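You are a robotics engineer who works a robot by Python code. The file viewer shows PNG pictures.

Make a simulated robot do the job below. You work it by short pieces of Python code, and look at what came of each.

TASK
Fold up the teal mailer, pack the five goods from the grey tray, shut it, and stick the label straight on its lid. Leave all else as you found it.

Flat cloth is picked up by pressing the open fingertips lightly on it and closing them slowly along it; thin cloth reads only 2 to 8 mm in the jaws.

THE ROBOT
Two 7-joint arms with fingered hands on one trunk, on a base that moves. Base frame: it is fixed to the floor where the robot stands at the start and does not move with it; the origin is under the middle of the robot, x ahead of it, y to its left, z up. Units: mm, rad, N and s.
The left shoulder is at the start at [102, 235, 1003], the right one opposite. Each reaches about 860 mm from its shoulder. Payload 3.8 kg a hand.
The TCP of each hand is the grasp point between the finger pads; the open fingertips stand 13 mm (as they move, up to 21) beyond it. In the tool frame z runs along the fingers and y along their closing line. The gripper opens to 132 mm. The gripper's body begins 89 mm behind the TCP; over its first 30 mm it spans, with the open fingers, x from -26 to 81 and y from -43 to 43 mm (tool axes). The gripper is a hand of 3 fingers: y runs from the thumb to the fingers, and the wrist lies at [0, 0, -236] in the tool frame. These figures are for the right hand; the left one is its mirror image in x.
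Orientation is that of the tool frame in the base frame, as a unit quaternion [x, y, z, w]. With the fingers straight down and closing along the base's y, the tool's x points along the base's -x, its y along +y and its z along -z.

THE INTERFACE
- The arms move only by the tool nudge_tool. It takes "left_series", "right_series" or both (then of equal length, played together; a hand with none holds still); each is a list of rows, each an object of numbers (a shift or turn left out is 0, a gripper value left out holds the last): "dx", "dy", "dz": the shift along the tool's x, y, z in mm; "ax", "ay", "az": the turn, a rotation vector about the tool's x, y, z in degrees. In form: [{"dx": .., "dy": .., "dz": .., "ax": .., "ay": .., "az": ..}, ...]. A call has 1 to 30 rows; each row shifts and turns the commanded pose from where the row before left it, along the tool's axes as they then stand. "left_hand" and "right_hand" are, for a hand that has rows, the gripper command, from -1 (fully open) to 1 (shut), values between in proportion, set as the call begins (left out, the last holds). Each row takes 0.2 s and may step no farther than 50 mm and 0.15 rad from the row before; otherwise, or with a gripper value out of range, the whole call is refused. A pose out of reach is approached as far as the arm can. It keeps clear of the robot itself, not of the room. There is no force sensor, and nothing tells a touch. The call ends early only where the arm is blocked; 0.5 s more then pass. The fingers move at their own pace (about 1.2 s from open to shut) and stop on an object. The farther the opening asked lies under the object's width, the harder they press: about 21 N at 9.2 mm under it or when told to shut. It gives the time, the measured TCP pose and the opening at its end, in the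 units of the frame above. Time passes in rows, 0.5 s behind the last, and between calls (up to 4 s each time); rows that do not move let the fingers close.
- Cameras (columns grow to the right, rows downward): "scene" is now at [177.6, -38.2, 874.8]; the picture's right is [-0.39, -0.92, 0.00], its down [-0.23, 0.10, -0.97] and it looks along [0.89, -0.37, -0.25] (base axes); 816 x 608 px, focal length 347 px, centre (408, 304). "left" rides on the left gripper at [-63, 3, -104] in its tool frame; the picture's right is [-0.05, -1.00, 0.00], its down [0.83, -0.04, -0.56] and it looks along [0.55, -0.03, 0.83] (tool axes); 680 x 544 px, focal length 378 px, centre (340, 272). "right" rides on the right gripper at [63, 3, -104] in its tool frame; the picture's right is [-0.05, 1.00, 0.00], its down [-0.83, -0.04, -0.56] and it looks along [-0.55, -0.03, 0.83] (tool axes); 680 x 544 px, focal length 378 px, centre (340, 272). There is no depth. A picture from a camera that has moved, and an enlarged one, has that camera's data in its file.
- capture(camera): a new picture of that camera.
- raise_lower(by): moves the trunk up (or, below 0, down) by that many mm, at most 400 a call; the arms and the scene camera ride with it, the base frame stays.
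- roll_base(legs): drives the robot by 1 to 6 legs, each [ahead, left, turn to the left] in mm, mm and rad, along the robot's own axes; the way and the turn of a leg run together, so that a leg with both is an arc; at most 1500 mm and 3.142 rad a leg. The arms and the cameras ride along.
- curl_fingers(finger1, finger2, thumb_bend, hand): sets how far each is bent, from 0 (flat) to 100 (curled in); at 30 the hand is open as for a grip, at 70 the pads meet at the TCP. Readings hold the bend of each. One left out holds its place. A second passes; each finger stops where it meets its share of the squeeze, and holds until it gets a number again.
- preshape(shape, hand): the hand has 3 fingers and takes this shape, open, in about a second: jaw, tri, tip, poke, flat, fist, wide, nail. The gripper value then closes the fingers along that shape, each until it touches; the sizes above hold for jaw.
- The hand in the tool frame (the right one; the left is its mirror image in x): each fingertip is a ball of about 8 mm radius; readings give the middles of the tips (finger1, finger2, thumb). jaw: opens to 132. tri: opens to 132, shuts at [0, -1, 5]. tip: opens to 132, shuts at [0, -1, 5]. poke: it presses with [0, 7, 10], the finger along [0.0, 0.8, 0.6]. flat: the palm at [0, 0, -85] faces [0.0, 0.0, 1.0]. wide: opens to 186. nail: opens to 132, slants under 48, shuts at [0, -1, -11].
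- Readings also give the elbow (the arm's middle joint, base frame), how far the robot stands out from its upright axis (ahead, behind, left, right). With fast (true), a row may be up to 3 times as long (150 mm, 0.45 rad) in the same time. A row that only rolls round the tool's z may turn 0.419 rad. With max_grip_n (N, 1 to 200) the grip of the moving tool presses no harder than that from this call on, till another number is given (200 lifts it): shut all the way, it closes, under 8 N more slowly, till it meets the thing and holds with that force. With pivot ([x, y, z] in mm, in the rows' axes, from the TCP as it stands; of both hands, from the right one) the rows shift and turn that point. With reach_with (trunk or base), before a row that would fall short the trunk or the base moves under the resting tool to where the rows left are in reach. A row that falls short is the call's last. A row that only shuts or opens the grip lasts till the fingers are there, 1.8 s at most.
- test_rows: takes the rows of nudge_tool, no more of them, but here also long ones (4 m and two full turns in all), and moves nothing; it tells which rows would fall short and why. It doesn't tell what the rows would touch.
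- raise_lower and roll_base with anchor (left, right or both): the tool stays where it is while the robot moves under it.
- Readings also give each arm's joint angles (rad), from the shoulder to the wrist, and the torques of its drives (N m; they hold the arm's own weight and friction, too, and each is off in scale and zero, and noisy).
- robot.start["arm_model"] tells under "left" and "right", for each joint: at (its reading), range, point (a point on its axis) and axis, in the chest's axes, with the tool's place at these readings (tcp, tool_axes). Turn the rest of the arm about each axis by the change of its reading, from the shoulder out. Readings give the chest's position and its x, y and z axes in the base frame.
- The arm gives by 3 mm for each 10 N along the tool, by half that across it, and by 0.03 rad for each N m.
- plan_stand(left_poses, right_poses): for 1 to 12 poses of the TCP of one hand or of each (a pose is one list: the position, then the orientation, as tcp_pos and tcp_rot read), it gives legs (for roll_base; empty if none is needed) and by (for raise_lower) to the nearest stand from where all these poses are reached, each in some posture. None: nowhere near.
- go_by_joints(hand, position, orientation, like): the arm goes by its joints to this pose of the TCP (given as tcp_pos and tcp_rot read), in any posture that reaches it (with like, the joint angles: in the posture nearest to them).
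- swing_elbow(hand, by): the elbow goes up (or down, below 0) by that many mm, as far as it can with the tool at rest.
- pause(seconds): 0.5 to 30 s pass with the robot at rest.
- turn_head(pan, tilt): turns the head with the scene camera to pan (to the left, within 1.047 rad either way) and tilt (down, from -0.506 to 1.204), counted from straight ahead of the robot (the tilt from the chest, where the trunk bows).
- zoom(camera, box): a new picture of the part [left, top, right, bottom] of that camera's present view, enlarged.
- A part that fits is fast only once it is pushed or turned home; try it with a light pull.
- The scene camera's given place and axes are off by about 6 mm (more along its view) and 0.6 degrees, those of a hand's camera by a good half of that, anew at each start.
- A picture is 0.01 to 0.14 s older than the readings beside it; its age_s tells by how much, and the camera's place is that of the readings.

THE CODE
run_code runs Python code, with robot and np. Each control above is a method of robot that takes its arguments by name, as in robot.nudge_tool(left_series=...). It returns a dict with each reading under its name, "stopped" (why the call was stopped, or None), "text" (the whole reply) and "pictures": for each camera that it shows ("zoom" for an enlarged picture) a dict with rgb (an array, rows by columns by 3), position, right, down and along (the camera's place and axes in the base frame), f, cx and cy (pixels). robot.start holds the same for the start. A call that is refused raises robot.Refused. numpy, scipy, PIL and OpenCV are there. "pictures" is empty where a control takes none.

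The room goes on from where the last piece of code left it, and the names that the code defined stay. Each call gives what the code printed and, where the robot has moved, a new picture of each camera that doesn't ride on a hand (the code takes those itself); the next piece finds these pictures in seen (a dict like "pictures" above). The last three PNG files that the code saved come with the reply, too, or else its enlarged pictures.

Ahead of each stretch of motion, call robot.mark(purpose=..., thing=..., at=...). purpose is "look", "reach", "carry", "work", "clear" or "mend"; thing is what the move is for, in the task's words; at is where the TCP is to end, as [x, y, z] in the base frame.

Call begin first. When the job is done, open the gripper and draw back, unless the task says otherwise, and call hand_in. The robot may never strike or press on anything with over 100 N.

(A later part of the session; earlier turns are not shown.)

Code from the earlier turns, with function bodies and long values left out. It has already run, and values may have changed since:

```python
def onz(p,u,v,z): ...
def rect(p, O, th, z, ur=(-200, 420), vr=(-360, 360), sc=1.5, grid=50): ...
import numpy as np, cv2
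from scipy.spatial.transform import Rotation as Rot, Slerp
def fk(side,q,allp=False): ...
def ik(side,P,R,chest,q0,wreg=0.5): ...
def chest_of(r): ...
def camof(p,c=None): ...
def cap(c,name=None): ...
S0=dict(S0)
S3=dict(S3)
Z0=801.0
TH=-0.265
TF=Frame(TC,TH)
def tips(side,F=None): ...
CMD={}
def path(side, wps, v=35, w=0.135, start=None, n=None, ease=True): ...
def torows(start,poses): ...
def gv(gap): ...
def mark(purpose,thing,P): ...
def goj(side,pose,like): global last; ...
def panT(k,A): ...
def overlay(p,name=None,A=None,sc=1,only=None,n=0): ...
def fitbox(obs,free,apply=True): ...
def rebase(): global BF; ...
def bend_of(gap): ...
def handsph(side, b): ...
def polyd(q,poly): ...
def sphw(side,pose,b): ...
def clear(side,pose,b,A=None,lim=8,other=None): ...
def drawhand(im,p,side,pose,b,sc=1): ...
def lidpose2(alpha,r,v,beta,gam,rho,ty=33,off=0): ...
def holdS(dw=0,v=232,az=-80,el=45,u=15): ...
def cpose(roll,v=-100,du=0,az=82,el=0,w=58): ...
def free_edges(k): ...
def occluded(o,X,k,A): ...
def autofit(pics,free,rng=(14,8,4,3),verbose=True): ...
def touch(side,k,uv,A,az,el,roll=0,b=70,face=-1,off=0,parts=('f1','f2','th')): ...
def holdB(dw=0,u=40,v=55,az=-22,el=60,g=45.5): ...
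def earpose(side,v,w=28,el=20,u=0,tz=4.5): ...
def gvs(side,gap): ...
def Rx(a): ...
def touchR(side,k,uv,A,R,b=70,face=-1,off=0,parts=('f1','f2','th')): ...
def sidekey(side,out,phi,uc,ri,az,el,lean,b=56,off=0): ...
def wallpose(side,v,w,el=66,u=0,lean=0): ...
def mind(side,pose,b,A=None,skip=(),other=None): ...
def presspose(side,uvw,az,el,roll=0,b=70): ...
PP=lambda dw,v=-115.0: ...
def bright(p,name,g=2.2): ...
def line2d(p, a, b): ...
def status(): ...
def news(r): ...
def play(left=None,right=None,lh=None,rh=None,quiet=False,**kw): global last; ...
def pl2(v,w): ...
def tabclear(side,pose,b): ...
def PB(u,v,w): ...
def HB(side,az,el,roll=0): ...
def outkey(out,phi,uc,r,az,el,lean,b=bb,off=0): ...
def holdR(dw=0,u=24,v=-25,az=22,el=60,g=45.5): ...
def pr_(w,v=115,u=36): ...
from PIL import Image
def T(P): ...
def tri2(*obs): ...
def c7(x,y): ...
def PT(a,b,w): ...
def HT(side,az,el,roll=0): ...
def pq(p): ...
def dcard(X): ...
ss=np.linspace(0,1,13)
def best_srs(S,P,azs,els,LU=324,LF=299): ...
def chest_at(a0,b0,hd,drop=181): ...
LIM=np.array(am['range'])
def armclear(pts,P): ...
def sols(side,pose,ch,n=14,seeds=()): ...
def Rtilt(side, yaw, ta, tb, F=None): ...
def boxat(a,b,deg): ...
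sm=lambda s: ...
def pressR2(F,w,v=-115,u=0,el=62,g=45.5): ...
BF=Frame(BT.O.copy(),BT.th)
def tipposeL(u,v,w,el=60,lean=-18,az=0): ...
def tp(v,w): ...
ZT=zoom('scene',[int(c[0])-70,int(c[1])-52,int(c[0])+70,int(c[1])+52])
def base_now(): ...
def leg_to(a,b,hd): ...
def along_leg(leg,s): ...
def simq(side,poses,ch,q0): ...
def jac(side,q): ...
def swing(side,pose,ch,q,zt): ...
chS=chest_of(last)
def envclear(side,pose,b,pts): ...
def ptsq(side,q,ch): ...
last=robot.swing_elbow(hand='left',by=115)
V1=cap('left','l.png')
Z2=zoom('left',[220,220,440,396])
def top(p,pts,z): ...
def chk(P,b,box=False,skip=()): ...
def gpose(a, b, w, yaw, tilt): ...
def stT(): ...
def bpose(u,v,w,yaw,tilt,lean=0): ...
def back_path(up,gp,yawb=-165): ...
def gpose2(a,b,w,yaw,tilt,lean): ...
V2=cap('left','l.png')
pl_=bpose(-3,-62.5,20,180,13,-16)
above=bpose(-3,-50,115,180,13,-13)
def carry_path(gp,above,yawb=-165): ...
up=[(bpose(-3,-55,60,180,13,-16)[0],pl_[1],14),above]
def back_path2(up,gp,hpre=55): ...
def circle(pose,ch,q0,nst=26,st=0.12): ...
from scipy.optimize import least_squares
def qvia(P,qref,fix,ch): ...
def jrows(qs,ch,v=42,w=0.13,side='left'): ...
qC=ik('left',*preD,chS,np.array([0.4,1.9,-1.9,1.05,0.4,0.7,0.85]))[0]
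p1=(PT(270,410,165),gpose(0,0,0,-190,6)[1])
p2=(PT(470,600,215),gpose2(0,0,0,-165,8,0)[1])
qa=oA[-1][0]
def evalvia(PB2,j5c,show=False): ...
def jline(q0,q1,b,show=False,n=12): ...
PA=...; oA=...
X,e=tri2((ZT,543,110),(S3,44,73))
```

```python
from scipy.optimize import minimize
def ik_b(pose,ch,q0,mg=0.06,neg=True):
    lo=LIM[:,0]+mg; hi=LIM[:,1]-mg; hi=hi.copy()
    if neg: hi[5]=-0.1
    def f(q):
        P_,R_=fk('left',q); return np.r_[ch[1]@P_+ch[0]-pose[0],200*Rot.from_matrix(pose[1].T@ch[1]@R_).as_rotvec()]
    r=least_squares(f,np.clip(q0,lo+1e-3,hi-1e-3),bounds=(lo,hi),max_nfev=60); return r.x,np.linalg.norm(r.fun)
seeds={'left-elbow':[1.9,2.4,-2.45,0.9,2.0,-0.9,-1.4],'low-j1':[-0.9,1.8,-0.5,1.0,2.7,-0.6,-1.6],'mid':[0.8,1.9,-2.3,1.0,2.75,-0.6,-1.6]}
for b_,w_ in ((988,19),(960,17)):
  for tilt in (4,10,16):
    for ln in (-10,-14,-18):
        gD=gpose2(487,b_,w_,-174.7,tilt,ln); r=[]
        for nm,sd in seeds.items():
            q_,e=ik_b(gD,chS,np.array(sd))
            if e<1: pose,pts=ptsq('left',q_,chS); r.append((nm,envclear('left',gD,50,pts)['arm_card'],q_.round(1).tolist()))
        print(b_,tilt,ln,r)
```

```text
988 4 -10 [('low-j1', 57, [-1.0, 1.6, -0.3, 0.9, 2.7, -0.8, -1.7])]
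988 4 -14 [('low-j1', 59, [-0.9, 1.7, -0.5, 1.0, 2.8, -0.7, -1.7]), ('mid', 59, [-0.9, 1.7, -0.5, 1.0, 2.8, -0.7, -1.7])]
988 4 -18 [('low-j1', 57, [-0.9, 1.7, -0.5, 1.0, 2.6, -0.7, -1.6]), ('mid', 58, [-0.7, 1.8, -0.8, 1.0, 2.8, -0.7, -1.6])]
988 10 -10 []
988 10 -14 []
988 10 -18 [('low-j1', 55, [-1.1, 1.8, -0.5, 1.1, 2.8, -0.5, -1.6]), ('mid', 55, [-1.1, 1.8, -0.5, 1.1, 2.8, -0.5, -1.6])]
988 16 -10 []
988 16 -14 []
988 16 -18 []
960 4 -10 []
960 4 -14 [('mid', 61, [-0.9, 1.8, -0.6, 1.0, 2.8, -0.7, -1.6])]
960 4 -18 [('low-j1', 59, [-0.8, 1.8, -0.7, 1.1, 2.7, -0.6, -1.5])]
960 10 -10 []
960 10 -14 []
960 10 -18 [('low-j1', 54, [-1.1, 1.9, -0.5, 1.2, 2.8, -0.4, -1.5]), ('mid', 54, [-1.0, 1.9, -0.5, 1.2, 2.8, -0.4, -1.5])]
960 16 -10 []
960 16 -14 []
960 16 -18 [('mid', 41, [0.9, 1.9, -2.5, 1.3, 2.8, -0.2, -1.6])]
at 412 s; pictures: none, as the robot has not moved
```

```python
for tilt,ln in ((4,-14),(2,-11)):
    gD=gpose2(487,988,19,-174.7,tilt,ln); preD=(gD[0]+TF.R@[0,-8,60],gD[1])
    W=[above,(PT(270,410,160),gpose(0,0,0,-190,6)[1]),(PT(470,600,170),gpose2(0,0,0,-172,2,-8)[1]),(PT(500,800,125),gpose2(0,0,0,-172,2,-16)[1]),preD,gD]
    PB_=path('left',W,v=46); print(len(PB_)); chk(PB_,bend_of(66)); 
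    PT_=PB_[::2]+[PB_[-1]]
    r=robot.test_rows(left_series=torows(CMD['left'],PT_)); print(r['text'])
```

```text
29
29 {'hand_card': 46, 'arm_card': 58, 'wall': 93, 'disp': 64, 'err': np.float64(24.2), 'q': [-0.85, 1.73, -0.62, 0.95, 2.84, -0.71, -1.72], 'j5max': np.float64(2.84), 'j3min': np.float64(-2.55)}
every row is in reach
left fingertips at the last pose, as now bent (base frame): [[1011.0, 421.0, 812.0], [1034.0, 418.0, 814.0], [1033.0, 479.0, 830.0]]
29
29 {'hand_card': 46, 'arm_card': 65, 'wall': 93, 'disp': 64, 'err': np.float64(42.6), 'q': [0.95, 1.94, -2.55, 1.21, 2.84, -0.51, -1.66], 'j5max': np.float64(2.84), 'j3min': np.float64(-2.55)}
every row is in reach
left fingertips at the last pose, as now bent (base frame): [[1010.0, 420.0, 814.0], [1034.0, 418.0, 815.0], [1033.0, 479.0, 829.0]]
at 412 s; pictures: scene
```

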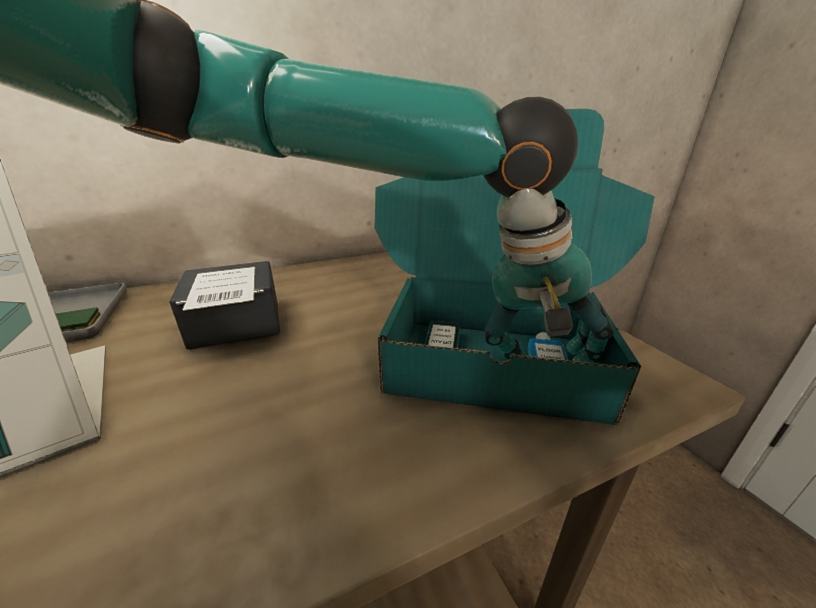

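```python
gD=gpose2(487,988,19,-174.7,3,-12); preD=(gD[0]+TF.R@[0,-8,60],gD[1])
qG,e=ik_b(gD,chS,np.array([-1.0,1.6,-0.3,0.9,2.7,-0.8,-1.7])); print(qG.round(2),e)
wp=gpose2(500,800,135,-172,2,-14)
o=simq('left',path('left',[preD,wp],start=gD,v=30),chS,qG); qW=o[-1][0]; print('backward sim',qW.round(2),T(o[-1][2][3]),envclear('left',wp,50,o[-1][2]),max(x[1] for x in o))
for P1_,yw in (((330,460,190),-180),((440,570,200),-175),((480,650,190),-172)):
    p1=gpose2(*P1_,yw,2,-6)
    PA=path('left',up+[(PT(250,390,165),gpose(0,0,0,-195,6)[1]),p1],v=40); qs_=simq('left',PA,chS,last['left_joint angles'])[-1][0]
    print(P1_,qs_.round(2),jline(qs_,qW,bend_of(66)))
jline(qs_,qW,bend_of(66),True,8)
```

```text
[-1.   1.6 -0.3  0.9  2.6 -0.8 -1.6] 5.9598123100411645e-08
backward sim [-0.2  2.2 -1.1  1.3  2.7 -0.9 -1.3] [253. 729. 538.] {'hand_card': 66, 'arm_card': 116, 'wall': 93, 'disp': 164} 33.464564833746955
(330, 460, 190) [ 1.   1.9 -1.   1.9  1.8 -1.5 -0. ] ({'hand_card': 16, 'arm_card': 48, 'wall': 93, 'disp': 1}, 103)
(440, 570, 200) [ 0.9  2.1 -1.2  1.6  1.9 -1.4 -0.5] ({'hand_card': 27, 'arm_card': 64, 'wall': 93, 'disp': 54}, 135)
(480, 650, 190) [ 0.9  2.1 -1.4  1.5  2.  -1.2 -0.7] ({'hand_card': 45, 'arm_card': 83, 'wall': 93, 'disp': 87}, 139)
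0.0 [480. 649. 194.] [ 0.   0.1 -1. ] {'hand_card': 70, 'arm_card': 89, 'wall': 116, 'disp': 95}
0.12 [479. 667. 183.] [-0.   0.1 -1. ] {'hand_card': 59, 'arm_card': 84, 'wall': 113, 'disp': 88}
0.25 [480. 684. 173.] [-0.   0.1 -1. ] {'hand_card': 51, 'arm_card': 83, 'wall': 109, 'disp': 87}
0.38 [481. 702. 165.] [-0.   0.1 -1. ] {'hand_card': 45, 'arm_card': 85, 'wall': 105, 'disp': 92}
0.5 [483. 720. 158.] [-0.   0.2 -1. ] {'hand_card': 45, 'arm_card': 89, 'wall': 101, 'disp': 101}
0.62 [486. 739. 152.] [-0.   0.2 -1. ] {'hand_card': 49, 'arm_card': 96, 'wall': 99, 'disp': 114}
0.75 [490. 758. 147.] [-0.   0.2 -1. ] {'hand_card': 54, 'arm_card': 103, 'wall': 97, 'disp': 130}
0.88 [495. 778. 142.] [-0.   0.2 -1. ] {'hand_card': 59, 'arm_card': 109, 'wall': 95, 'disp': 147}
1.0 [500. 799. 139.] [ 0.   0.2 -1. ] {'hand_card': 66, 'arm_card': 116, 'wall': 93, 'disp': 164}
at 412 s; pictures: none, as the robot has not moved
```

```python
preD=(gD[0]+TF.R@[0,-6,55],gD[1])
qP,e=ik_b(preD,chS,qG); print(qP.round(2),e)
p1=gpose2(495,660,190,-172,2,-8)
PA=path('left',up+[(PT(250,390,165),gpose(0,0,0,-195,6)[1]),(PT(440,550,190),gpose2(0,0,0,-178,2,-4)[1]),p1],v=40); chk(PA,bend_of(66),True,('base',)); qs_=simq('left',PA,chS,last['left_joint angles'])[-1][0]
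print(jline(qs_,qP,bend_of(66),True,8))
o=simq('left',path('left',[gD],start=preD,v=12),chS,qP); print([(x[0].round(2).tolist(),round(x[1],1)) for x in o[::2]])
```

```text
[-1.1  1.7 -0.3  0.8  2.8 -0.9 -1.7] 13.772573114787777
22 {'hand_card': 78, 'arm_card': 99, 'wall': 100, 'disp': 76, 'err': np.float64(0.0), 'q': [0.87, 2.12, -1.32, 1.39, 2.04, -1.29, -0.75], 'j5max': np.float64(2.04), 'j3min': np.float64(-1.32), 'box': (0.6, 'f1T-inR')}
0.0 [495. 659. 194.] [ 0.   0.1 -1. ] {'hand_card': 78, 'arm_card': 102, 'wall': 100, 'disp': 99}
0.12 [498. 668. 168.] [-0.   0.2 -1. ] {'hand_card': 68, 'arm_card': 102, 'wall': 89, 'disp': 78}
0.25 [499. 684. 138.] [-0.1  0.2 -1. ] {'hand_card': 60, 'arm_card': 107, 'wall': 76, 'disp': 65}
0.38 [499. 709. 107.] [-0.1  0.2 -1. ] {'hand_card': 65, 'arm_card': 115, 'wall': 67, 'disp': 74}
0.5 [498. 744.  79.] [-0.1  0.1 -1. ] {'hand_card': 84, 'arm_card': 100, 'wall': 61, 'disp': 97}
0.62 [497. 790.  58.] [-0.1  0.1 -1. ] {'hand_card': 103, 'arm_card': 88, 'wall': 61, 'disp': 137}
0.75 [495. 846.  47.] [-0.1  0.1 -1. ] {'hand_card': 117, 'arm_card': 81, 'wall': 67, 'disp': 191}
0.88 [495. 912.  52.] [-0.1  0.2 -1. ] {'hand_card': 123, 'arm_card': 81, 'wall': 78, 'disp': 255}
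1.0 [495. 983.  74.] [-0.   0.2 -1. ] {'hand_card': 122, 'arm_card': 91, 'wall': 95, 'disp': 325}
({'hand_card': 60, 'arm_card': 81, 'wall': 61, 'disp': 65}, 47)
[([-1.13, 1.74, -0.3, 0.86, 2.84, -0.9, -1.75], np.float64(10.1)), ([-1.13, 1.73, -0.31, 0.93, 2.84, -0.79, -1.74], np.float64(1.5)), ([-0.99, 1.68, -0.38, 0.91, 2.73, -0.78, -1.69], np.float64(0.0))]
at 412 s; pictures: none, as the robot has not moved
```

```python
def botclear(pose):
    X=TF.inv(pose[0]+np.array([[x,0,4.5+0.07*x] for x in(-35,0,30,55)])@pose[1].T)
    return int(min((640-X[:,0]-22).min(),(dcard(X)-22).min()))
def jline2(q0,q1,b,n=10):
    m=[];
    for s in np.linspace(0,1,n+1):
        pose,pts=ptsq('left',q0+(q1-q0)*s,chS); c=envclear('left',pose,b,pts); m.append([c['hand_card'],c['arm_card'],c['wall'],botclear(pose),T(pose[0])[2]])
    return np.min(m,0)
res=[]
for Ps,ts,ls in [((505,730,235),30,0),((510,740,240),34,6),((505,760,250),32,4),((500,750,270),32,0)]:
    ps_=gpose2(*Ps,-172,ts,ls)
    PA=path('left',up+[(PT(250,390,165),gpose(0,0,0,-195,6)[1]),(PT(470,570,205),gpose2(0,0,0,-178,8,0)[1]),ps_],v=42); oA=simq('left',PA,chS,last['left_joint angles']); qs_=oA[-1][0]
    mA=min(min(envclear('left',p,bend_of(41),x[2])[k] for k in('hand_card','arm_card')) for x,p in zip(oA[8:],PA[8:]))
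    for Pe,te in [((490,965,135),26),((485,955,160),28)]:
        pe_=gpose2(*Pe,-174.7,te,-2)
        qe_=ik('left',*pe_,chS,np.array([qs_[0]-0.2,2.2,qs_[2]-0.4,1.4,0.6,0.4,0.6]))[0]
        print(Ps,ts,ls,Pe,te,mA,round(max(x[1] for x in oA),1),qs_.round(2),qe_.round(2),jline2(qs_,qe_,bend_of(41)))
```

```text
(505, 730, 235) 30 0 (490, 965, 135) 26 38 0.0 [ 0.9  2.5 -1.5  1.9  1.7 -0.7 -0.5] [ 0.7  2.3 -2.3  1.5  0.6  0.4  0.5] [ 36.  74.  51.   8. 139.]
(505, 730, 235) 30 0 (485, 955, 160) 28 38 0.0 [ 0.9  2.5 -1.5  1.9  1.7 -0.7 -0.5] [ 0.6  2.4 -2.2  1.6  0.6  0.3  0.5] [ 36.  73.  57.  14. 164.]
(510, 740, 240) 34 6 (490, 965, 135) 26 35 10.4 [ 0.8  2.5 -1.6  1.9  1.7 -0.5 -0.4] [ 0.7  2.3 -2.3  1.5  0.6  0.4  0.5] [ 36.  74.  56.  13. 139.]
(510, 740, 240) 34 6 (485, 955, 160) 28 35 10.4 [ 0.8  2.5 -1.6  1.9  1.7 -0.5 -0.4] [ 0.6  2.4 -2.2  1.6  0.6  0.3  0.5] [ 36.  73.  61.  18. 164.]
(505, 760, 250) 32 4 (490, 965, 135) 26 48 18.4 [ 0.8  2.5 -1.6  1.8  1.9 -0.6 -0.6] [ 0.7  2.3 -2.3  1.5  0.6  0.4  0.5] [ 54.  74.  46.   4. 139.]
(505, 760, 250) 32 4 (485, 955, 160) 28 48 18.4 [ 0.8  2.5 -1.6  1.8  1.9 -0.6 -0.6] [ 0.6  2.4 -2.2  1.6  0.6  0.3  0.5] [ 44.  73.  52.  10. 164.]
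(500, 750, 270) 32 0 (490, 965, 135) 26 56 17.5 [ 1.2  2.5 -1.6  1.8  1.6 -1.  -0.5] [ 0.7  2.3 -2.3  1.5  0.5  0.4  0.6] [ 61.  74.  30.  -9. 139.]
(500, 750, 270) 32 0 (485, 955, 160) 28 56 17.5 [ 1.2  2.5 -1.6  1.8  1.6 -1.  -0.5] [ 0.7  2.4 -2.2  1.6  0.5  0.3  0.6] [ 44.  73.  36.  -3. 164.]
at 412 s; pictures: none, as the robot has not moved
```

```python
ps_=gpose2(511,735,235,-172,29,0); pe_=gpose2(491,965,135,-174.7,26,-2)
up=[(bpose(-3,-54,60,180,13,-16)[0],pl_[1],14),above]
PA=path('left',up+[(PT(250,390,165),gpose(0,0,0,-195,6)[1]),(PT(475,565,205),gpose2(0,0,0,-178,8,0)[1]),ps_],v=42); m=chk(PA,bend_of(47),True,('base',))
mark('reach','DISH cleaner bottle',gD[0])
if m['hand_card']>35 and m['err']<3:
    play(left=PA,quiet=True); stT()
    qs_=np.array(last['left_joint angles']); chS=chest_of(last)
    qe_=ik('left',*pe_,chS,np.array([qs_[0]-0.2,2.2,qs_[2]-0.6,1.4,0.6,0.4,0.6]))[0]; print(qe_.round(2))
    print(jline(qs_,qe_,bend_of(47),True,8))
pl=cap('left','l.png')
```

```text
24 {'hand_card': 44, 'arm_card': 82, 'wall': 106, 'disp': 77, 'err': np.float64(0.0), 'q': [0.91, 2.52, -1.55, 1.84, 1.73, -0.7, -0.54], 'j5max': np.float64(1.92), 'j3min': np.float64(-1.55), 'box': (8.4, 'f1P-inR')}
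tcp [508.7 734.2 239.9] meas-cmd [-0.2 -0.5  1. ] gap 47.8 elbow [157. 835. 587.] q [0.87, 2.52, -1.53, 1.84, 1.76, -0.68, -0.55] tips [[505.1, 700.0, 229.1], [526.5, 704.2, 240.6], [506.0, 767.4, 236.3]]
[ 0.7  2.3 -2.3  1.5  0.6  0.4  0.5]
0.0 [509. 733. 240.] [ 0.5  0.1 -0.9] {'hand_card': 45, 'arm_card': 85, 'wall': 106, 'disp': 180}
0.12 [536. 768. 230.] [ 0.6  0.1 -0.8] {'hand_card': 47, 'arm_card': 96, 'wall': 78, 'disp': 204}
0.25 [555. 801. 221.] [ 0.6  0.1 -0.8] {'hand_card': 62, 'arm_card': 99, 'wall': 58, 'disp': 226}
0.38 [567. 830. 211.] [ 0.7  0.1 -0.7] {'hand_card': 77, 'arm_card': 97, 'wall': 47, 'disp': 242}
0.5 [570. 857. 199.] [ 0.7  0.1 -0.7] {'hand_card': 88, 'arm_card': 92, 'wall': 45, 'disp': 256}
0.62 [564. 882. 185.] [ 0.7  0.1 -0.7] {'hand_card': 88, 'arm_card': 87, 'wall': 51, 'disp': 269}
0.75 [549. 907. 169.] [ 0.6  0.1 -0.8] {'hand_card': 84, 'arm_card': 83, 'wall': 67, 'disp': 283}
0.88 [524. 934. 153.] [ 0.5  0.1 -0.8] {'hand_card': 80, 'arm_card': 80, 'wall': 93, 'disp': 301}
1.0 [489. 965. 139.] [ 0.4  0.1 -0.9] {'hand_card': 63, 'arm_card': 75, 'wall': 127, 'disp': 325}
({'hand_card': 45, 'arm_card': 75, 'wall': 45, 'disp': 180}, 139)
at 417 s; pictures: scene, l.png
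```

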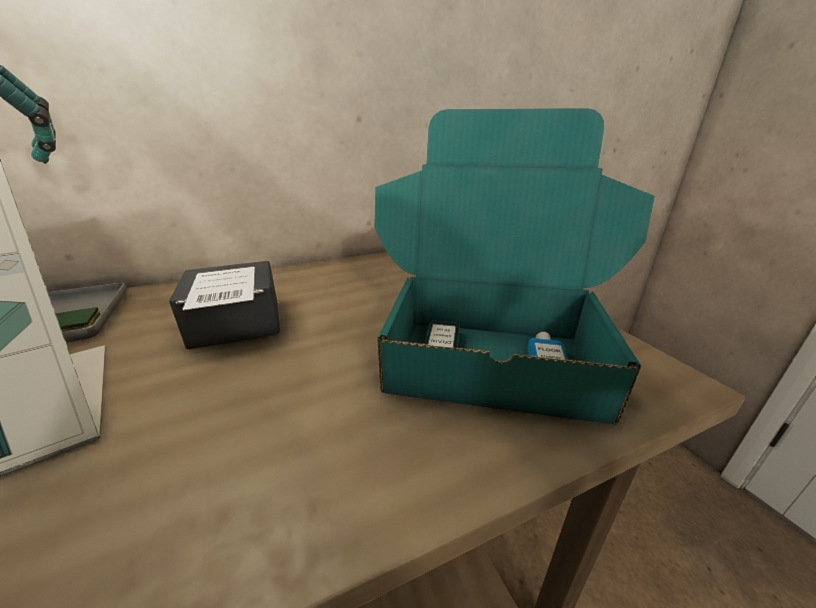

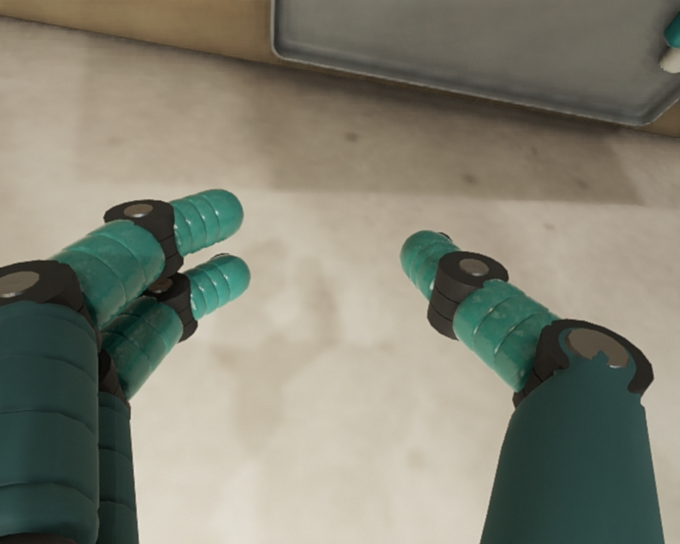

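```python
def onA(p,x,y,a):
    o=camof(p)[0]; d=onz(p,x,y,o[2]-100)-o
    if d@np.array(p['along'])<0: d=-d
    o_=TF.inv(o); d_=TF.R.T@d; return (o_+d_*(a-o_[0])/d_[0]).round(0)
print([onA(pl,x,y,640).tolist() for x,y in [(351,137),(470,178),(581,184)]],[onA(ZT,x,y,640).tolist() for x,y in [(543,110),(698,192)]])
X,e=tri2((pl,351,137),(ZT,698,192)); print(T(X),e)
X,e=tri2((pl,470,178),(ZT,543,110)); print(T(X),e)
```

```text
[[640.0, 771.0, 45.0], [640.0, 877.0, 71.0], [640.0, 991.0, 57.0]] [[640.0, 880.0, 89.0], [640.0, 781.0, 62.0]]
[620. 767.  67.] [0.6, 0.6]
[617. 862.  94.] [0.3, 0.3]
at 417 s; pictures: none, as the robot has not moved
```

```python
WALL=618
def envclear(side,pose,b,pts):
    W,r,nm=sphw(side,pose,b); X=TF.inv(W)
    dc=(dcard(X)-r).min(); dw=(WALL-X[:,0]-r).min()
    dd=(np.linalg.norm(np.maximum(0,np.maximum(np.array([310,455,-50])-X,X-np.array([460,590,85]))),axis=1)-r).min()
    Xp=TF.inv(pts); S,E,J6,J7=Xp[1],Xp[3],Xp[5],Xp[6]; Pt=TF.inv(pose[0])
    X1=S+ss[:,None]*(E-S); X2=E+ss[:,None]*(J6-E); X3=J6+ss[:7,None]*(Pt-J6)
    ra=np.array([52,50,44,40,38,37,36,35,35,35,38,44,46])
    da=min((dcard(X1)-50).min(),(dcard(X2)-ra).min(),(dcard(X3)-46).min())
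    return dict(hand_card=round(dc),arm_card=round(da),wall=round(min(dw,(WALL-X3[:,0]-46).min())),disp=round(dd))
for Pe,te,ln in [((478,965,135),27,-2),((478,975,120),28,-6),((480,985,105),27,-10),((485,985,100),32,-12)]:
    pe_=gpose2(*Pe,-174.7,te,ln)
    qe_=ik('left',*pe_,chS,np.array([qs_[0]-0.2,2.2,qs_[2]-0.6,1.4,0.6,0.4,0.6]))[0]; print(Pe,te,ln,qe_.round(2),jline(qs_,qe_,bend_of(47)),jline(qs_,qe_,bend_of(15))[0]['wall'])
```

```text
(478, 965, 135) 27 -2 [ 0.8  2.3 -2.3  1.5  0.6  0.3  0.5] ({'hand_card': 43, 'arm_card': 60, 'wall': 32, 'disp': 180}, 139) 34
(478, 975, 120) 28 -6 [ 0.8  2.3 -2.4  1.6  0.6  0.2  0.4] ({'hand_card': 41, 'arm_card': 50, 'wall': 37, 'disp': 180}, 124) 40
(480, 985, 105) 27 -10 [ 0.8  2.3 -2.4  1.5  0.6  0.2  0.5] ({'hand_card': 40, 'arm_card': 48, 'wall': 38, 'disp': 180}, 109) 41
(485, 985, 100) 32 -12 [ 0.5  2.2 -2.2  1.6  1.7  0.2 -0.6] ({'hand_card': 29, 'arm_card': 28, 'wall': 73, 'disp': 176}, 104) 75
at 417 s; pictures: none, as the robot has not moved
```

```python
pe_=gpose2(480,985,105,-174.7,27,-10)
qe_=ik('left',*pe_,chS,np.array([qs_[0]-0.2,2.2,qs_[2]-0.6,1.4,0.6,0.4,0.6]))[0]
goj('left',pe_,qe_); stT()
if last['left_joint angles'][5]>0:
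    preD=gpose2(487,986,62,-174.7,9,-6)
    P=path('left',[preD],v=20); m=chk(P,bend_of(66))
    if m['err']<2 and m['arm_card']>40: play(left=P,lh=gv(66),quiet=True); stT()
V3=cap('left','l.png')
im=rect(V3,TF.O,TH,Z0+25,ur=(400,600),vr=(900,1060),sc=4,grid=20); Image.fromarray(im).save('c.png')
```

```text
tcp [478.5 983.5 109.4] meas-cmd [ 0.5 -0.7  0.5] gap 47.8 elbow [212. 821. 539.] q [0.8, 2.27, -2.37, 1.53, 0.58, 0.17, 0.45] tips [[472.8, 951.8, 93.2], [494.9, 953.2, 104.0], [477.2, 1016.9, 111.6]]
4 {'hand_card': 59, 'arm_card': 57, 'wall': 102, 'disp': 329, 'err': np.float64(0.0), 'q': [0.54, 1.89, -2.45, 1.07, 0.61, 0.75, 0.78], 'j5max': np.float64(0.61), 'j3min': np.float64(-2.45)}
tcp [486.  985.8  65.9] meas-cmd [-0.4  0.3 -0.5] gap 66.0 elbow [273. 781. 456.] q [0.49, 1.89, -2.4, 1.07, 0.6, 0.75, 0.78] tips [[478.8, 945.8, 55.5], [503.0, 946.7, 57.5], [482.2, 1028.6, 66.2]]
at 420 s; pictures: scene, l.png, c.png
```

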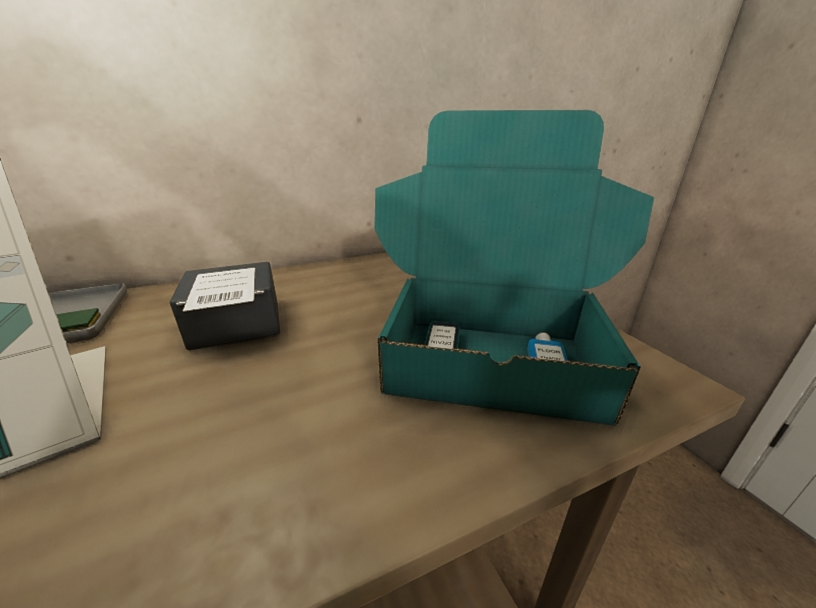

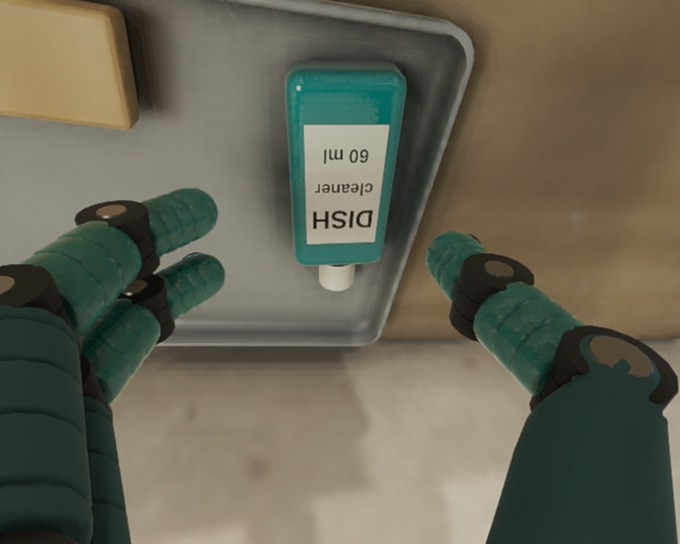

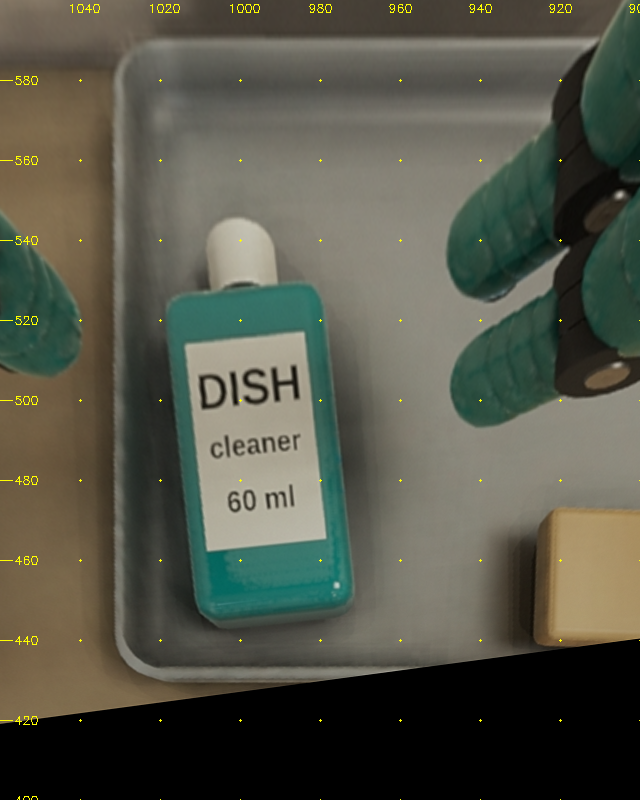

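```python
def thumbpose(a,b,w,R,gap):
    t=np.array([0,-(gap/2+8.5),4.3]); return PT(a,b,w)-R@t,R
Rg=gpose2(0,0,0,-174.1,10,-3)[1]
W=[thumbpose(488,1026.5,42,Rg,53),thumbpose(488,1025.5,30,Rg,53)+(7,),thumbpose(488.3,1021.5,25.5,Rg,53)+(4,),thumbpose(488.8,1015,16,Rg,53)+(5,)]
P=path('left',W,v=12); m=chk(P,bend_of(53))
if m['err']<2 and m['arm_card']>40:
    play(left=P,lh=gv(53),quiet=True); stT(); cap('left','a.png')
    gD=(CMD['left'][0]+TF.R@[0,3,-0.5],Rg)
    play(left=[gD]*3,lh=1,quiet=True); stT(); pl=cap('left','l.png')
```

```text
9 {'hand_card': 111, 'arm_card': 49, 'wall': 100, 'disp': 327, 'err': np.float64(0.0), 'q': [0.35, 1.74, -2.38, 0.99, 0.88, 0.79, 0.67], 'j5max': np.float64(0.9), 'j3min': np.float64(-2.4)}
tcp [490.2 980.9  20.6] meas-cmd [-1.5  1.   2.2] gap 52.7 elbow [276. 784. 414.] q [0.21, 1.76, -2.18, 1.0, 0.8, 0.76, 0.7] tips [[482.2, 947.2, 12.1], [506.8, 948.5, 16.1], [486.5, 1016.7, 18.4]]
tcp [490.7 980.9  21. ] meas-cmd [-0.9 -2.1  3.1] gap 40.8 elbow [280. 783. 416.] q [0.2, 1.76, -2.17, 0.98, 0.81, 0.77, 0.7] tips [[482.8, 952.8, 12.6], [506.8, 952.9, 16.9], [487.7, 1010.8, 18.3]]
at 424 s; pictures: scene, a.png, l.png
```

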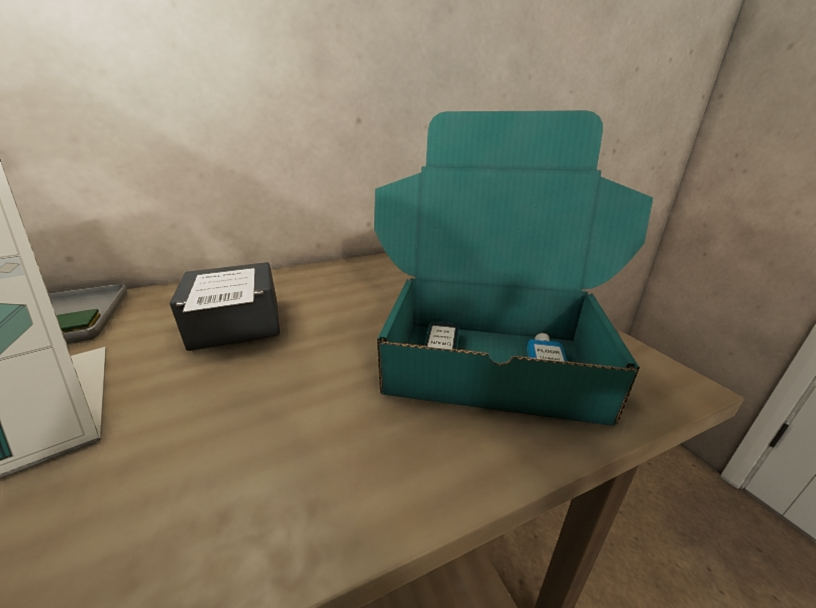

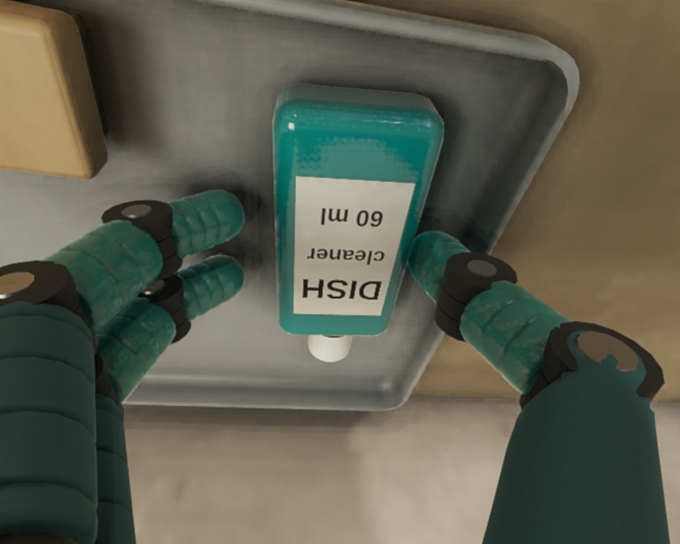

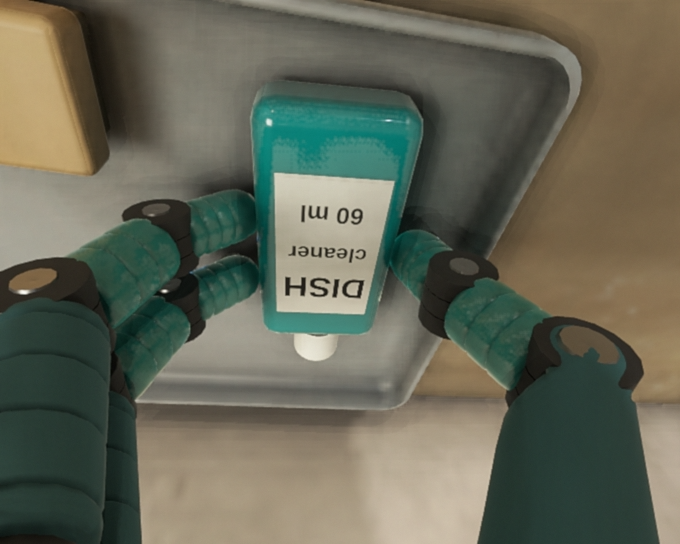

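```python
last=robot.pause(seconds=0.5); stT(); chS=chest_of(last)
gcur=CMD['left']
def show(P,b,k=3):
    o=simq('left',P,chS,last['left_joint angles'])
    for (q_,e,pts),p in list(zip(o,P))[::k]+[(o[-1],P[-1])]: print(T(p[0]),q_.round(2).tolist(),round(e,1),T(pts[3]),envclear('left',p,b,pts),mind('left',p,b))
    return o
for yawb,tb_,mid in ((180,10,(170,150,145)),(0,0,(140,80,10))):
    above=bpose(0,0,115,yawb,tb_); pl_=bpose(0,0,18,yawb,tb_)
    W=[(gcur[0]+[0,0,45],gcur[1],14),gpose2(500,800,125,mid[0],4,0),gpose2(455,590,160,mid[1],2,0),gpose2(260,390,165,mid[2],2,0),above,pl_]
    P=path('left',W,v=40); print(yawb,len(P)); show(P,bend_of(41),4)
```

```text
tcp [493.7 981.3  20.2] meas-cmd [ 2.1 -1.7  2.3] gap 39.8 elbow [277. 786. 414.] q [0.2, 1.76, -2.17, 0.98, 0.81, 0.77, 0.7] tips [[484.3, 954.6, 12.5], [509.3, 956.5, 15.8], [491.2, 1008.7, 18.7]]
180 31
[492. 983.  24.] [0.21, 1.77, -2.18, 0.99, 0.8, 0.77, 0.7] 0.0 [278. 784. 418.] {'hand_card': 112, 'arm_card': 55, 'wall': 100, 'disp': 333} (625.1, 'cam-outL')
[493. 970.  77.] [0.27, 1.92, -2.15, 1.06, 0.62, 0.81, 0.74] 0.0 [270. 782. 463.] {'hand_card': 107, 'arm_card': 95, 'wall': 96, 'disp': 323} (614.1, 'f1P-dustL')
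[500. 807. 128.] [0.22, 2.18, -1.53, 1.33, -0.13, 0.78, 1.22] 0.0 [244. 764. 538.] {'hand_card': 72, 'arm_card': 116, 'wall': 80, 'disp': 184} (463.2, 'f1P-dustL')
[479. 658. 157.] [0.08, 2.26, -1.01, 1.51, -0.51, 0.83, 1.54] 0.0 [235. 737. 564.] {'hand_card': 36, 'arm_card': 73, 'wall': 98, 'disp': 72} (319.0, 'f2P-dustL')
[414. 536. 167.] [-0.1, 2.32, -0.56, 1.71, -0.71, 0.83, 1.86] 0.0 [230. 704. 579.] {'hand_card': 87, 'arm_card': 100, 'wall': 161, 'disp': 69} (183.5, 'f2P-dustL')
[299. 432. 169.] [-0.35, 2.55, -0.15, 1.94, -0.69, 0.7, 2.2] 0.0 [197. 631. 612.] {'hand_card': 175, 'arm_card': 197, 'wall': 277, 'disp': 72} (98.1, 'f2T-dustL')
[200. 297. 157.] [-0.91, 2.55, 0.78, 1.81, -1.17, 0.95, 2.88] 0.0 [224. 563. 548.] {'hand_card': 312, 'arm_card': 271, 'wall': 380, 'disp': 169} (67.9, 'thT-spL')
[159. 225.  88.] [-1.13, 2.55, 0.94, 1.82, -1.38, 0.73, 2.98] 58.3 [238. 552. 511.] {'hand_card': 372, 'arm_card': 245, 'wall': 401, 'disp': 215} (60.9, 'f1D-front')
[159. 225.  22.] [-1.13, 2.55, 0.78, 1.86, -1.41, 0.52, 2.98] 92.5 [240. 554. 508.] {'hand_card': 360, 'arm_card': 239, 'wall': 385, 'disp': 209} (4.9, 'f1T-base')
0 36
[492. 983.  25.] [0.21, 1.77, -2.18, 0.99, 0.8, 0.77, 0.7] 0.0 [278. 784. 418.] {'hand_card': 112, 'arm_card': 55, 'wall': 100, 'disp': 333} (625.2, 'cam-outL')
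[493. 970.  78.] [0.26, 1.91, -2.15, 1.06, 0.64, 0.82, 0.62] 0.0 [270. 782. 462.] {'hand_card': 108, 'arm_card': 95, 'wall': 97, 'disp': 324} (614.8, 'f1P-dustL')
[500. 830. 123.] [0.3, 2.15, -1.67, 1.28, -0.03, 0.8, 0.68] 0.0 [246. 771. 530.] {'hand_card': 97, 'arm_card': 121, 'wall': 81, 'disp': 203} (485.4, 'f2P-dustL')
[492. 715. 148.] [0.29, 2.21, -1.31, 1.42, -0.42, 0.86, 0.63] 0.0 [238. 761. 550.] {'hand_card': 95, 'arm_card': 94, 'wall': 68, 'disp': 109} (382.9, 'f2P-dustL')
[464. 610. 163.] [0.3, 2.19, -0.99, 1.53, -0.73, 0.95, 0.54] 0.0 [242. 753. 548.] {'hand_card': 79, 'arm_card': 77, 'wall': 89, 'disp': 67} (295.1, 'f2P-dustL')
[402. 524. 167.] [0.33, 2.13, -0.73, 1.73, -0.99, 1.04, 0.44] 0.0 [251. 749. 536.] {'hand_card': 102, 'arm_card': 108, 'wall': 157, 'disp': 69} (203.1, 'thP-dustL')
[307. 440. 169.] [0.48, 1.86, -0.5, 1.94, -1.32, 1.32, 0.44] 0.0 [283. 734. 468.] {'hand_card': 167, 'arm_card': 156, 'wall': 221, 'disp': 71} (82.4, 'thP-dustL')
[220. 330. 164.] [0.91, 1.36, -0.64, 1.91, -1.59, 1.69, 0.29] 0.0 [302. 617. 364.] {'hand_card': 283, 'arm_card': 72, 'wall': 299, 'disp': 136} (76.4, 'thT-spL')
[160. 225. 120.] [1.12, 0.99, -0.84, 1.65, -1.78, 1.7, -0.15] 0.0 [261. 504. 323.] {'hand_card': 385, 'arm_card': 148, 'wall': 375, 'disp': 232} (33.3, 'cam-tuck')
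[160. 225.  22.] [1.0, 0.92, -0.92, 1.56, -1.91, 1.54, -0.2] 0.0 [250. 509. 279.] {'hand_card': 366, 'arm_card': 134, 'wall': 375, 'disp': 218} (6.9, 'f1T-base')
at 424 s; pictures: scene
```

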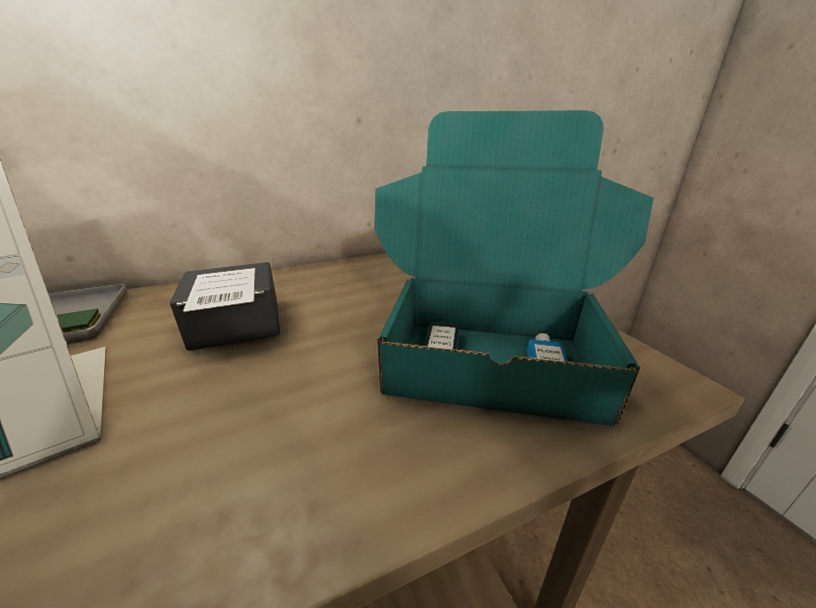

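```python
for u,tb_ in ((3,4),(3,7),(0,10)):
    print(u,tb_,mind('left',bpose(u,0,20,0,tb_),bend_of(46),skip=('base',)))
above=bpose(0,0,100,0,3)
W=[(gcur[0]+[0,0,45],gcur[1],14),gpose2(500,800,125,140,4,0),gpose2(455,590,160,80,2,0),gpose2(255,385,165,10,2,0),above]
P=path('left',W,v=40); m=chk(P,bend_of(41),True)
mark('carry','DISH cleaner bottle',bpose(0,0,20,0,3)[0])
if m['arm_card']>45 and m['err']<3 and m['box'][0]>15:
    play(left=P,quiet=True); stT()
pl=cap('left','l.png')
im=rect(pl,BF.O,BF.th,Z0+25,ur=(-90,90),vr=(-125,125),sc=3.5,grid=20); Image.fromarray(im).save('c.png')
```

```text
3 4 (-3.2, 'cam-lid')
3 7 (-11.1, 'cam-lid')
0 10 (-13.0, 'cam-lid')
33 {'hand_card': 76, 'arm_card': 55, 'wall': 68, 'disp': 66, 'err': np.float64(0.0), 'q': [1.1, 0.97, -0.84, 1.59, -1.76, 1.69, -0.19], 'j5max': np.float64(0.8), 'j3min': np.float64(-2.18), 'box': (21.6, 'cam-tuck')}
tcp [159.2 223.5 104.2] meas-cmd [-1.  -1.3 -0.3] gap 38.4 elbow [255. 500. 307.] q [1.08, 0.94, -0.8, 1.58, -1.8, 1.72, -0.2] tips [[183.0, 238.7, 98.9], [163.7, 251.7, 100.0], [143.9, 200.7, 101.4]]
at 432 s; pictures: scene, l.png, c.png
```

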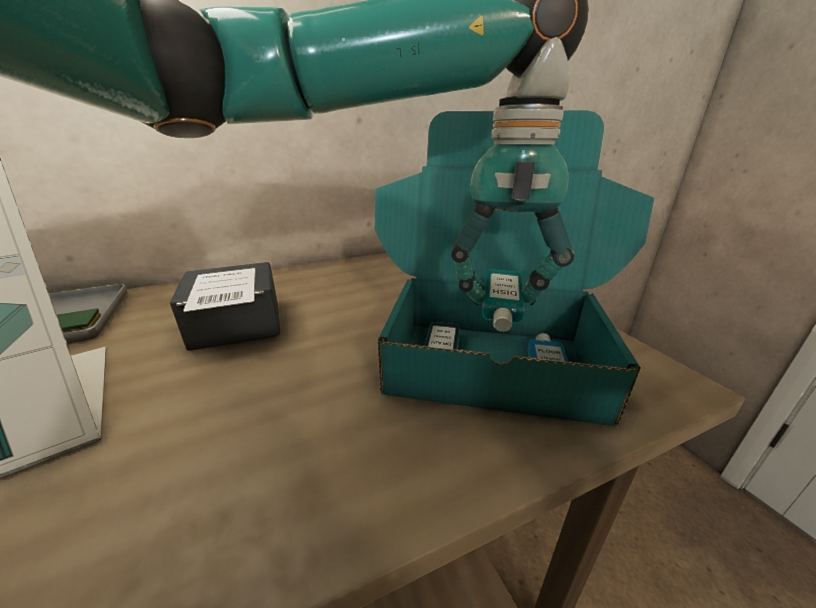

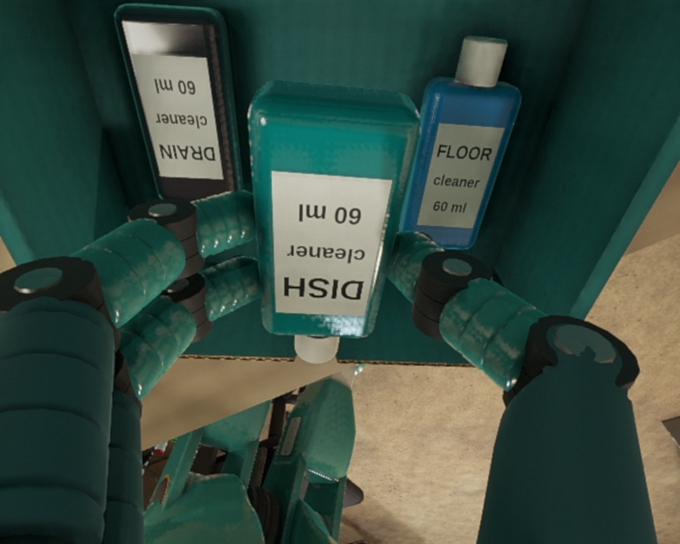

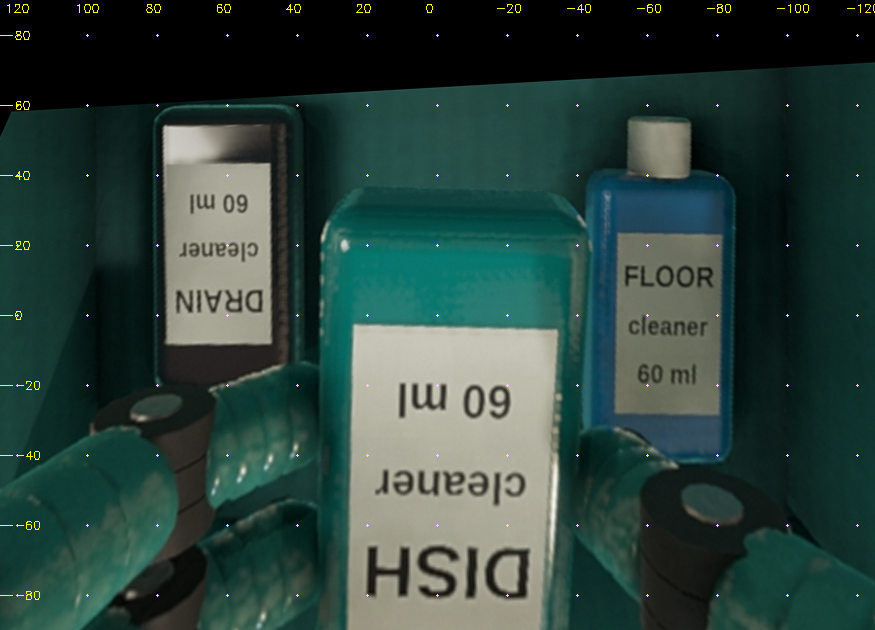

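```python
pl_=bpose(-2,-1.5,19,0,2); print(mind('left',pl_,bend_of(45),skip=('base',)))
PD=path('left',[bpose(-2,-1.5,45,0,2),(pl_[0],pl_[1],7)],v=18)
play(left=PD,quiet=True); print(tips('left',BF).round(1))
mark('clear','DISH cleaner bottle',above[0])
play(left=[pl_]*2,lh=gv(45),quiet=True); print(last['left_finger_gap'])
pl=cap('left','l.png')
for z_ in (26,28): print(z_,top(V3,[(122,12),(137,122),(125,128),(0,120)],z_).round(1))
print(top(V2,[(562,182),(608,234),(603,241),(520,282)],27).round(1))
X,e=tri2((V2,606,238),(Z2,591,125)); print(TF.inv(X).round(1),e)
X,e=tri2((V3,133,126),(Z2,440,317)); print(TF.inv(X).round(1),e)
```

```text
(6.7, 'cam-lid')
[[  9.4  26.6  19.2]
 [-13.9  26.7  20. ]
 [ -2.  -26.8  21.5]]
44.0
26 [[439.5 926.9]
 [469.7 924.8]
 [472.1 920.7]
 [473.4 884.3]]
28 [[439.1 927.6]
 [468.9 925.5]
 [471.2 921.4]
 [472.5 885.7]]
[[474.4 842.4]
 [441.  844. ]
 [438.9 847.1]
 [439.7 884.8]]
[435.5 846.2  21.6] [0.9, 0.9]
[471.2 922.5  24.3] [0.7, 0.7]
at 435 s; pictures: scene, l.png
```

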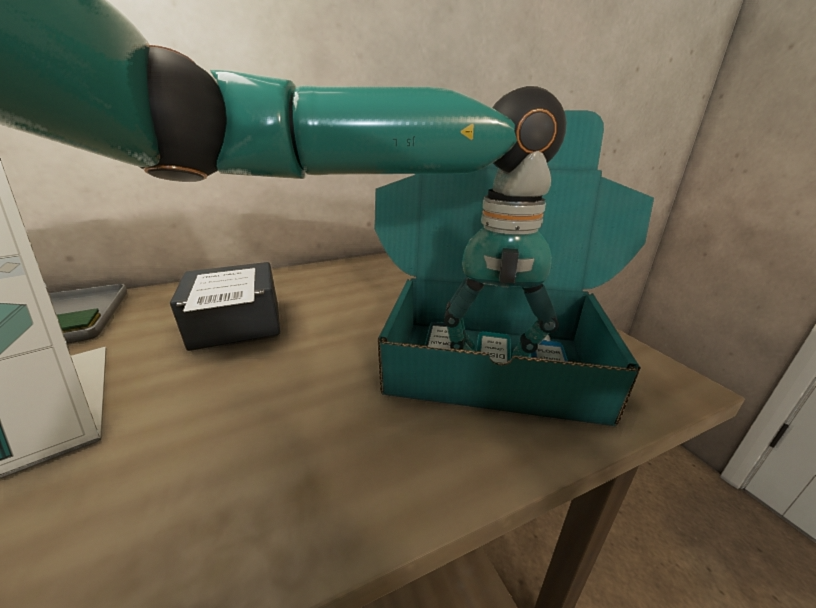

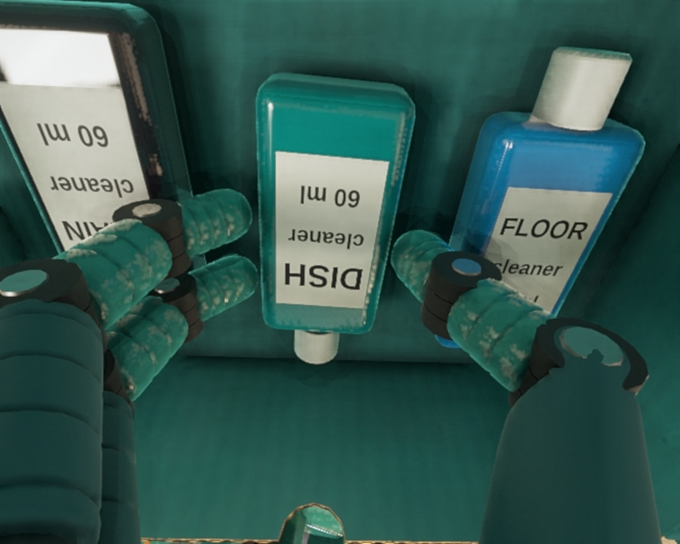

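```python
gB=gpose2(455.5,884,20,178.7,0,0); preB=(gB[0]+TF.R@[6,0,48],gB[1])
W=[(bpose(-3,-1.5,60,0,2)[0],pl_[1],14),bpose(-5,10,115,0,2),gpose2(255,385,165,10,2,0),gpose2(460,590,160,80,0,0),gpose2(495,770,125,140,0,0),preB]
P=path('left',W,v=42); m=chk(P,bend_of(45),True,('base',)); m2=chk(P+path('left',[gB],start=preB,v=12),bend_of(100))
mark('reach','brush',gB[0])
if m2['arm_card']>35 and m2['err']<3 and m2['wall']>25:
    play(left=P[:8],quiet=True); play(left=P[8:],lh=gv(102),quiet=True); stT()
V4=cap('left','l.png')
im=rect(V4,TF.O,TH,Z0+25,ur=(400,540),vr=(760,980),sc=4,grid=20); Image.fromarray(im).save('c.png')
```

```text
33 {'hand_card': 74, 'arm_card': 66, 'wall': 61, 'disp': 66, 'err': np.float64(0.0), 'q': [0.19, 2.04, -1.78, 1.27, 0.17, 0.78, 1.02], 'j5max': np.float64(0.17), 'j3min': np.float64(-1.78), 'box': (7.3, 'cam-lid')}
39 {'hand_card': 74, 'arm_card': 66, 'wall': 60, 'disp': 67, 'err': np.float64(0.0), 'q': [0.19, 1.94, -1.79, 1.25, 0.23, 0.7, 0.98], 'j5max': np.float64(0.23), 'j3min': np.float64(-1.79)}
tcp [463.9 884.2  72.4] meas-cmd [ 2.4  0.2 -0.1] gap 101.4 elbow [261. 771. 495.] q [0.18, 2.03, -1.76, 1.25, 0.19, 0.8, 1.01] tips [[450.2, 825.3, 68.0], [475.1, 825.1, 67.2], [465.3, 943.7, 68.4]]
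at 442 s; pictures: scene, l.png, c.png
```

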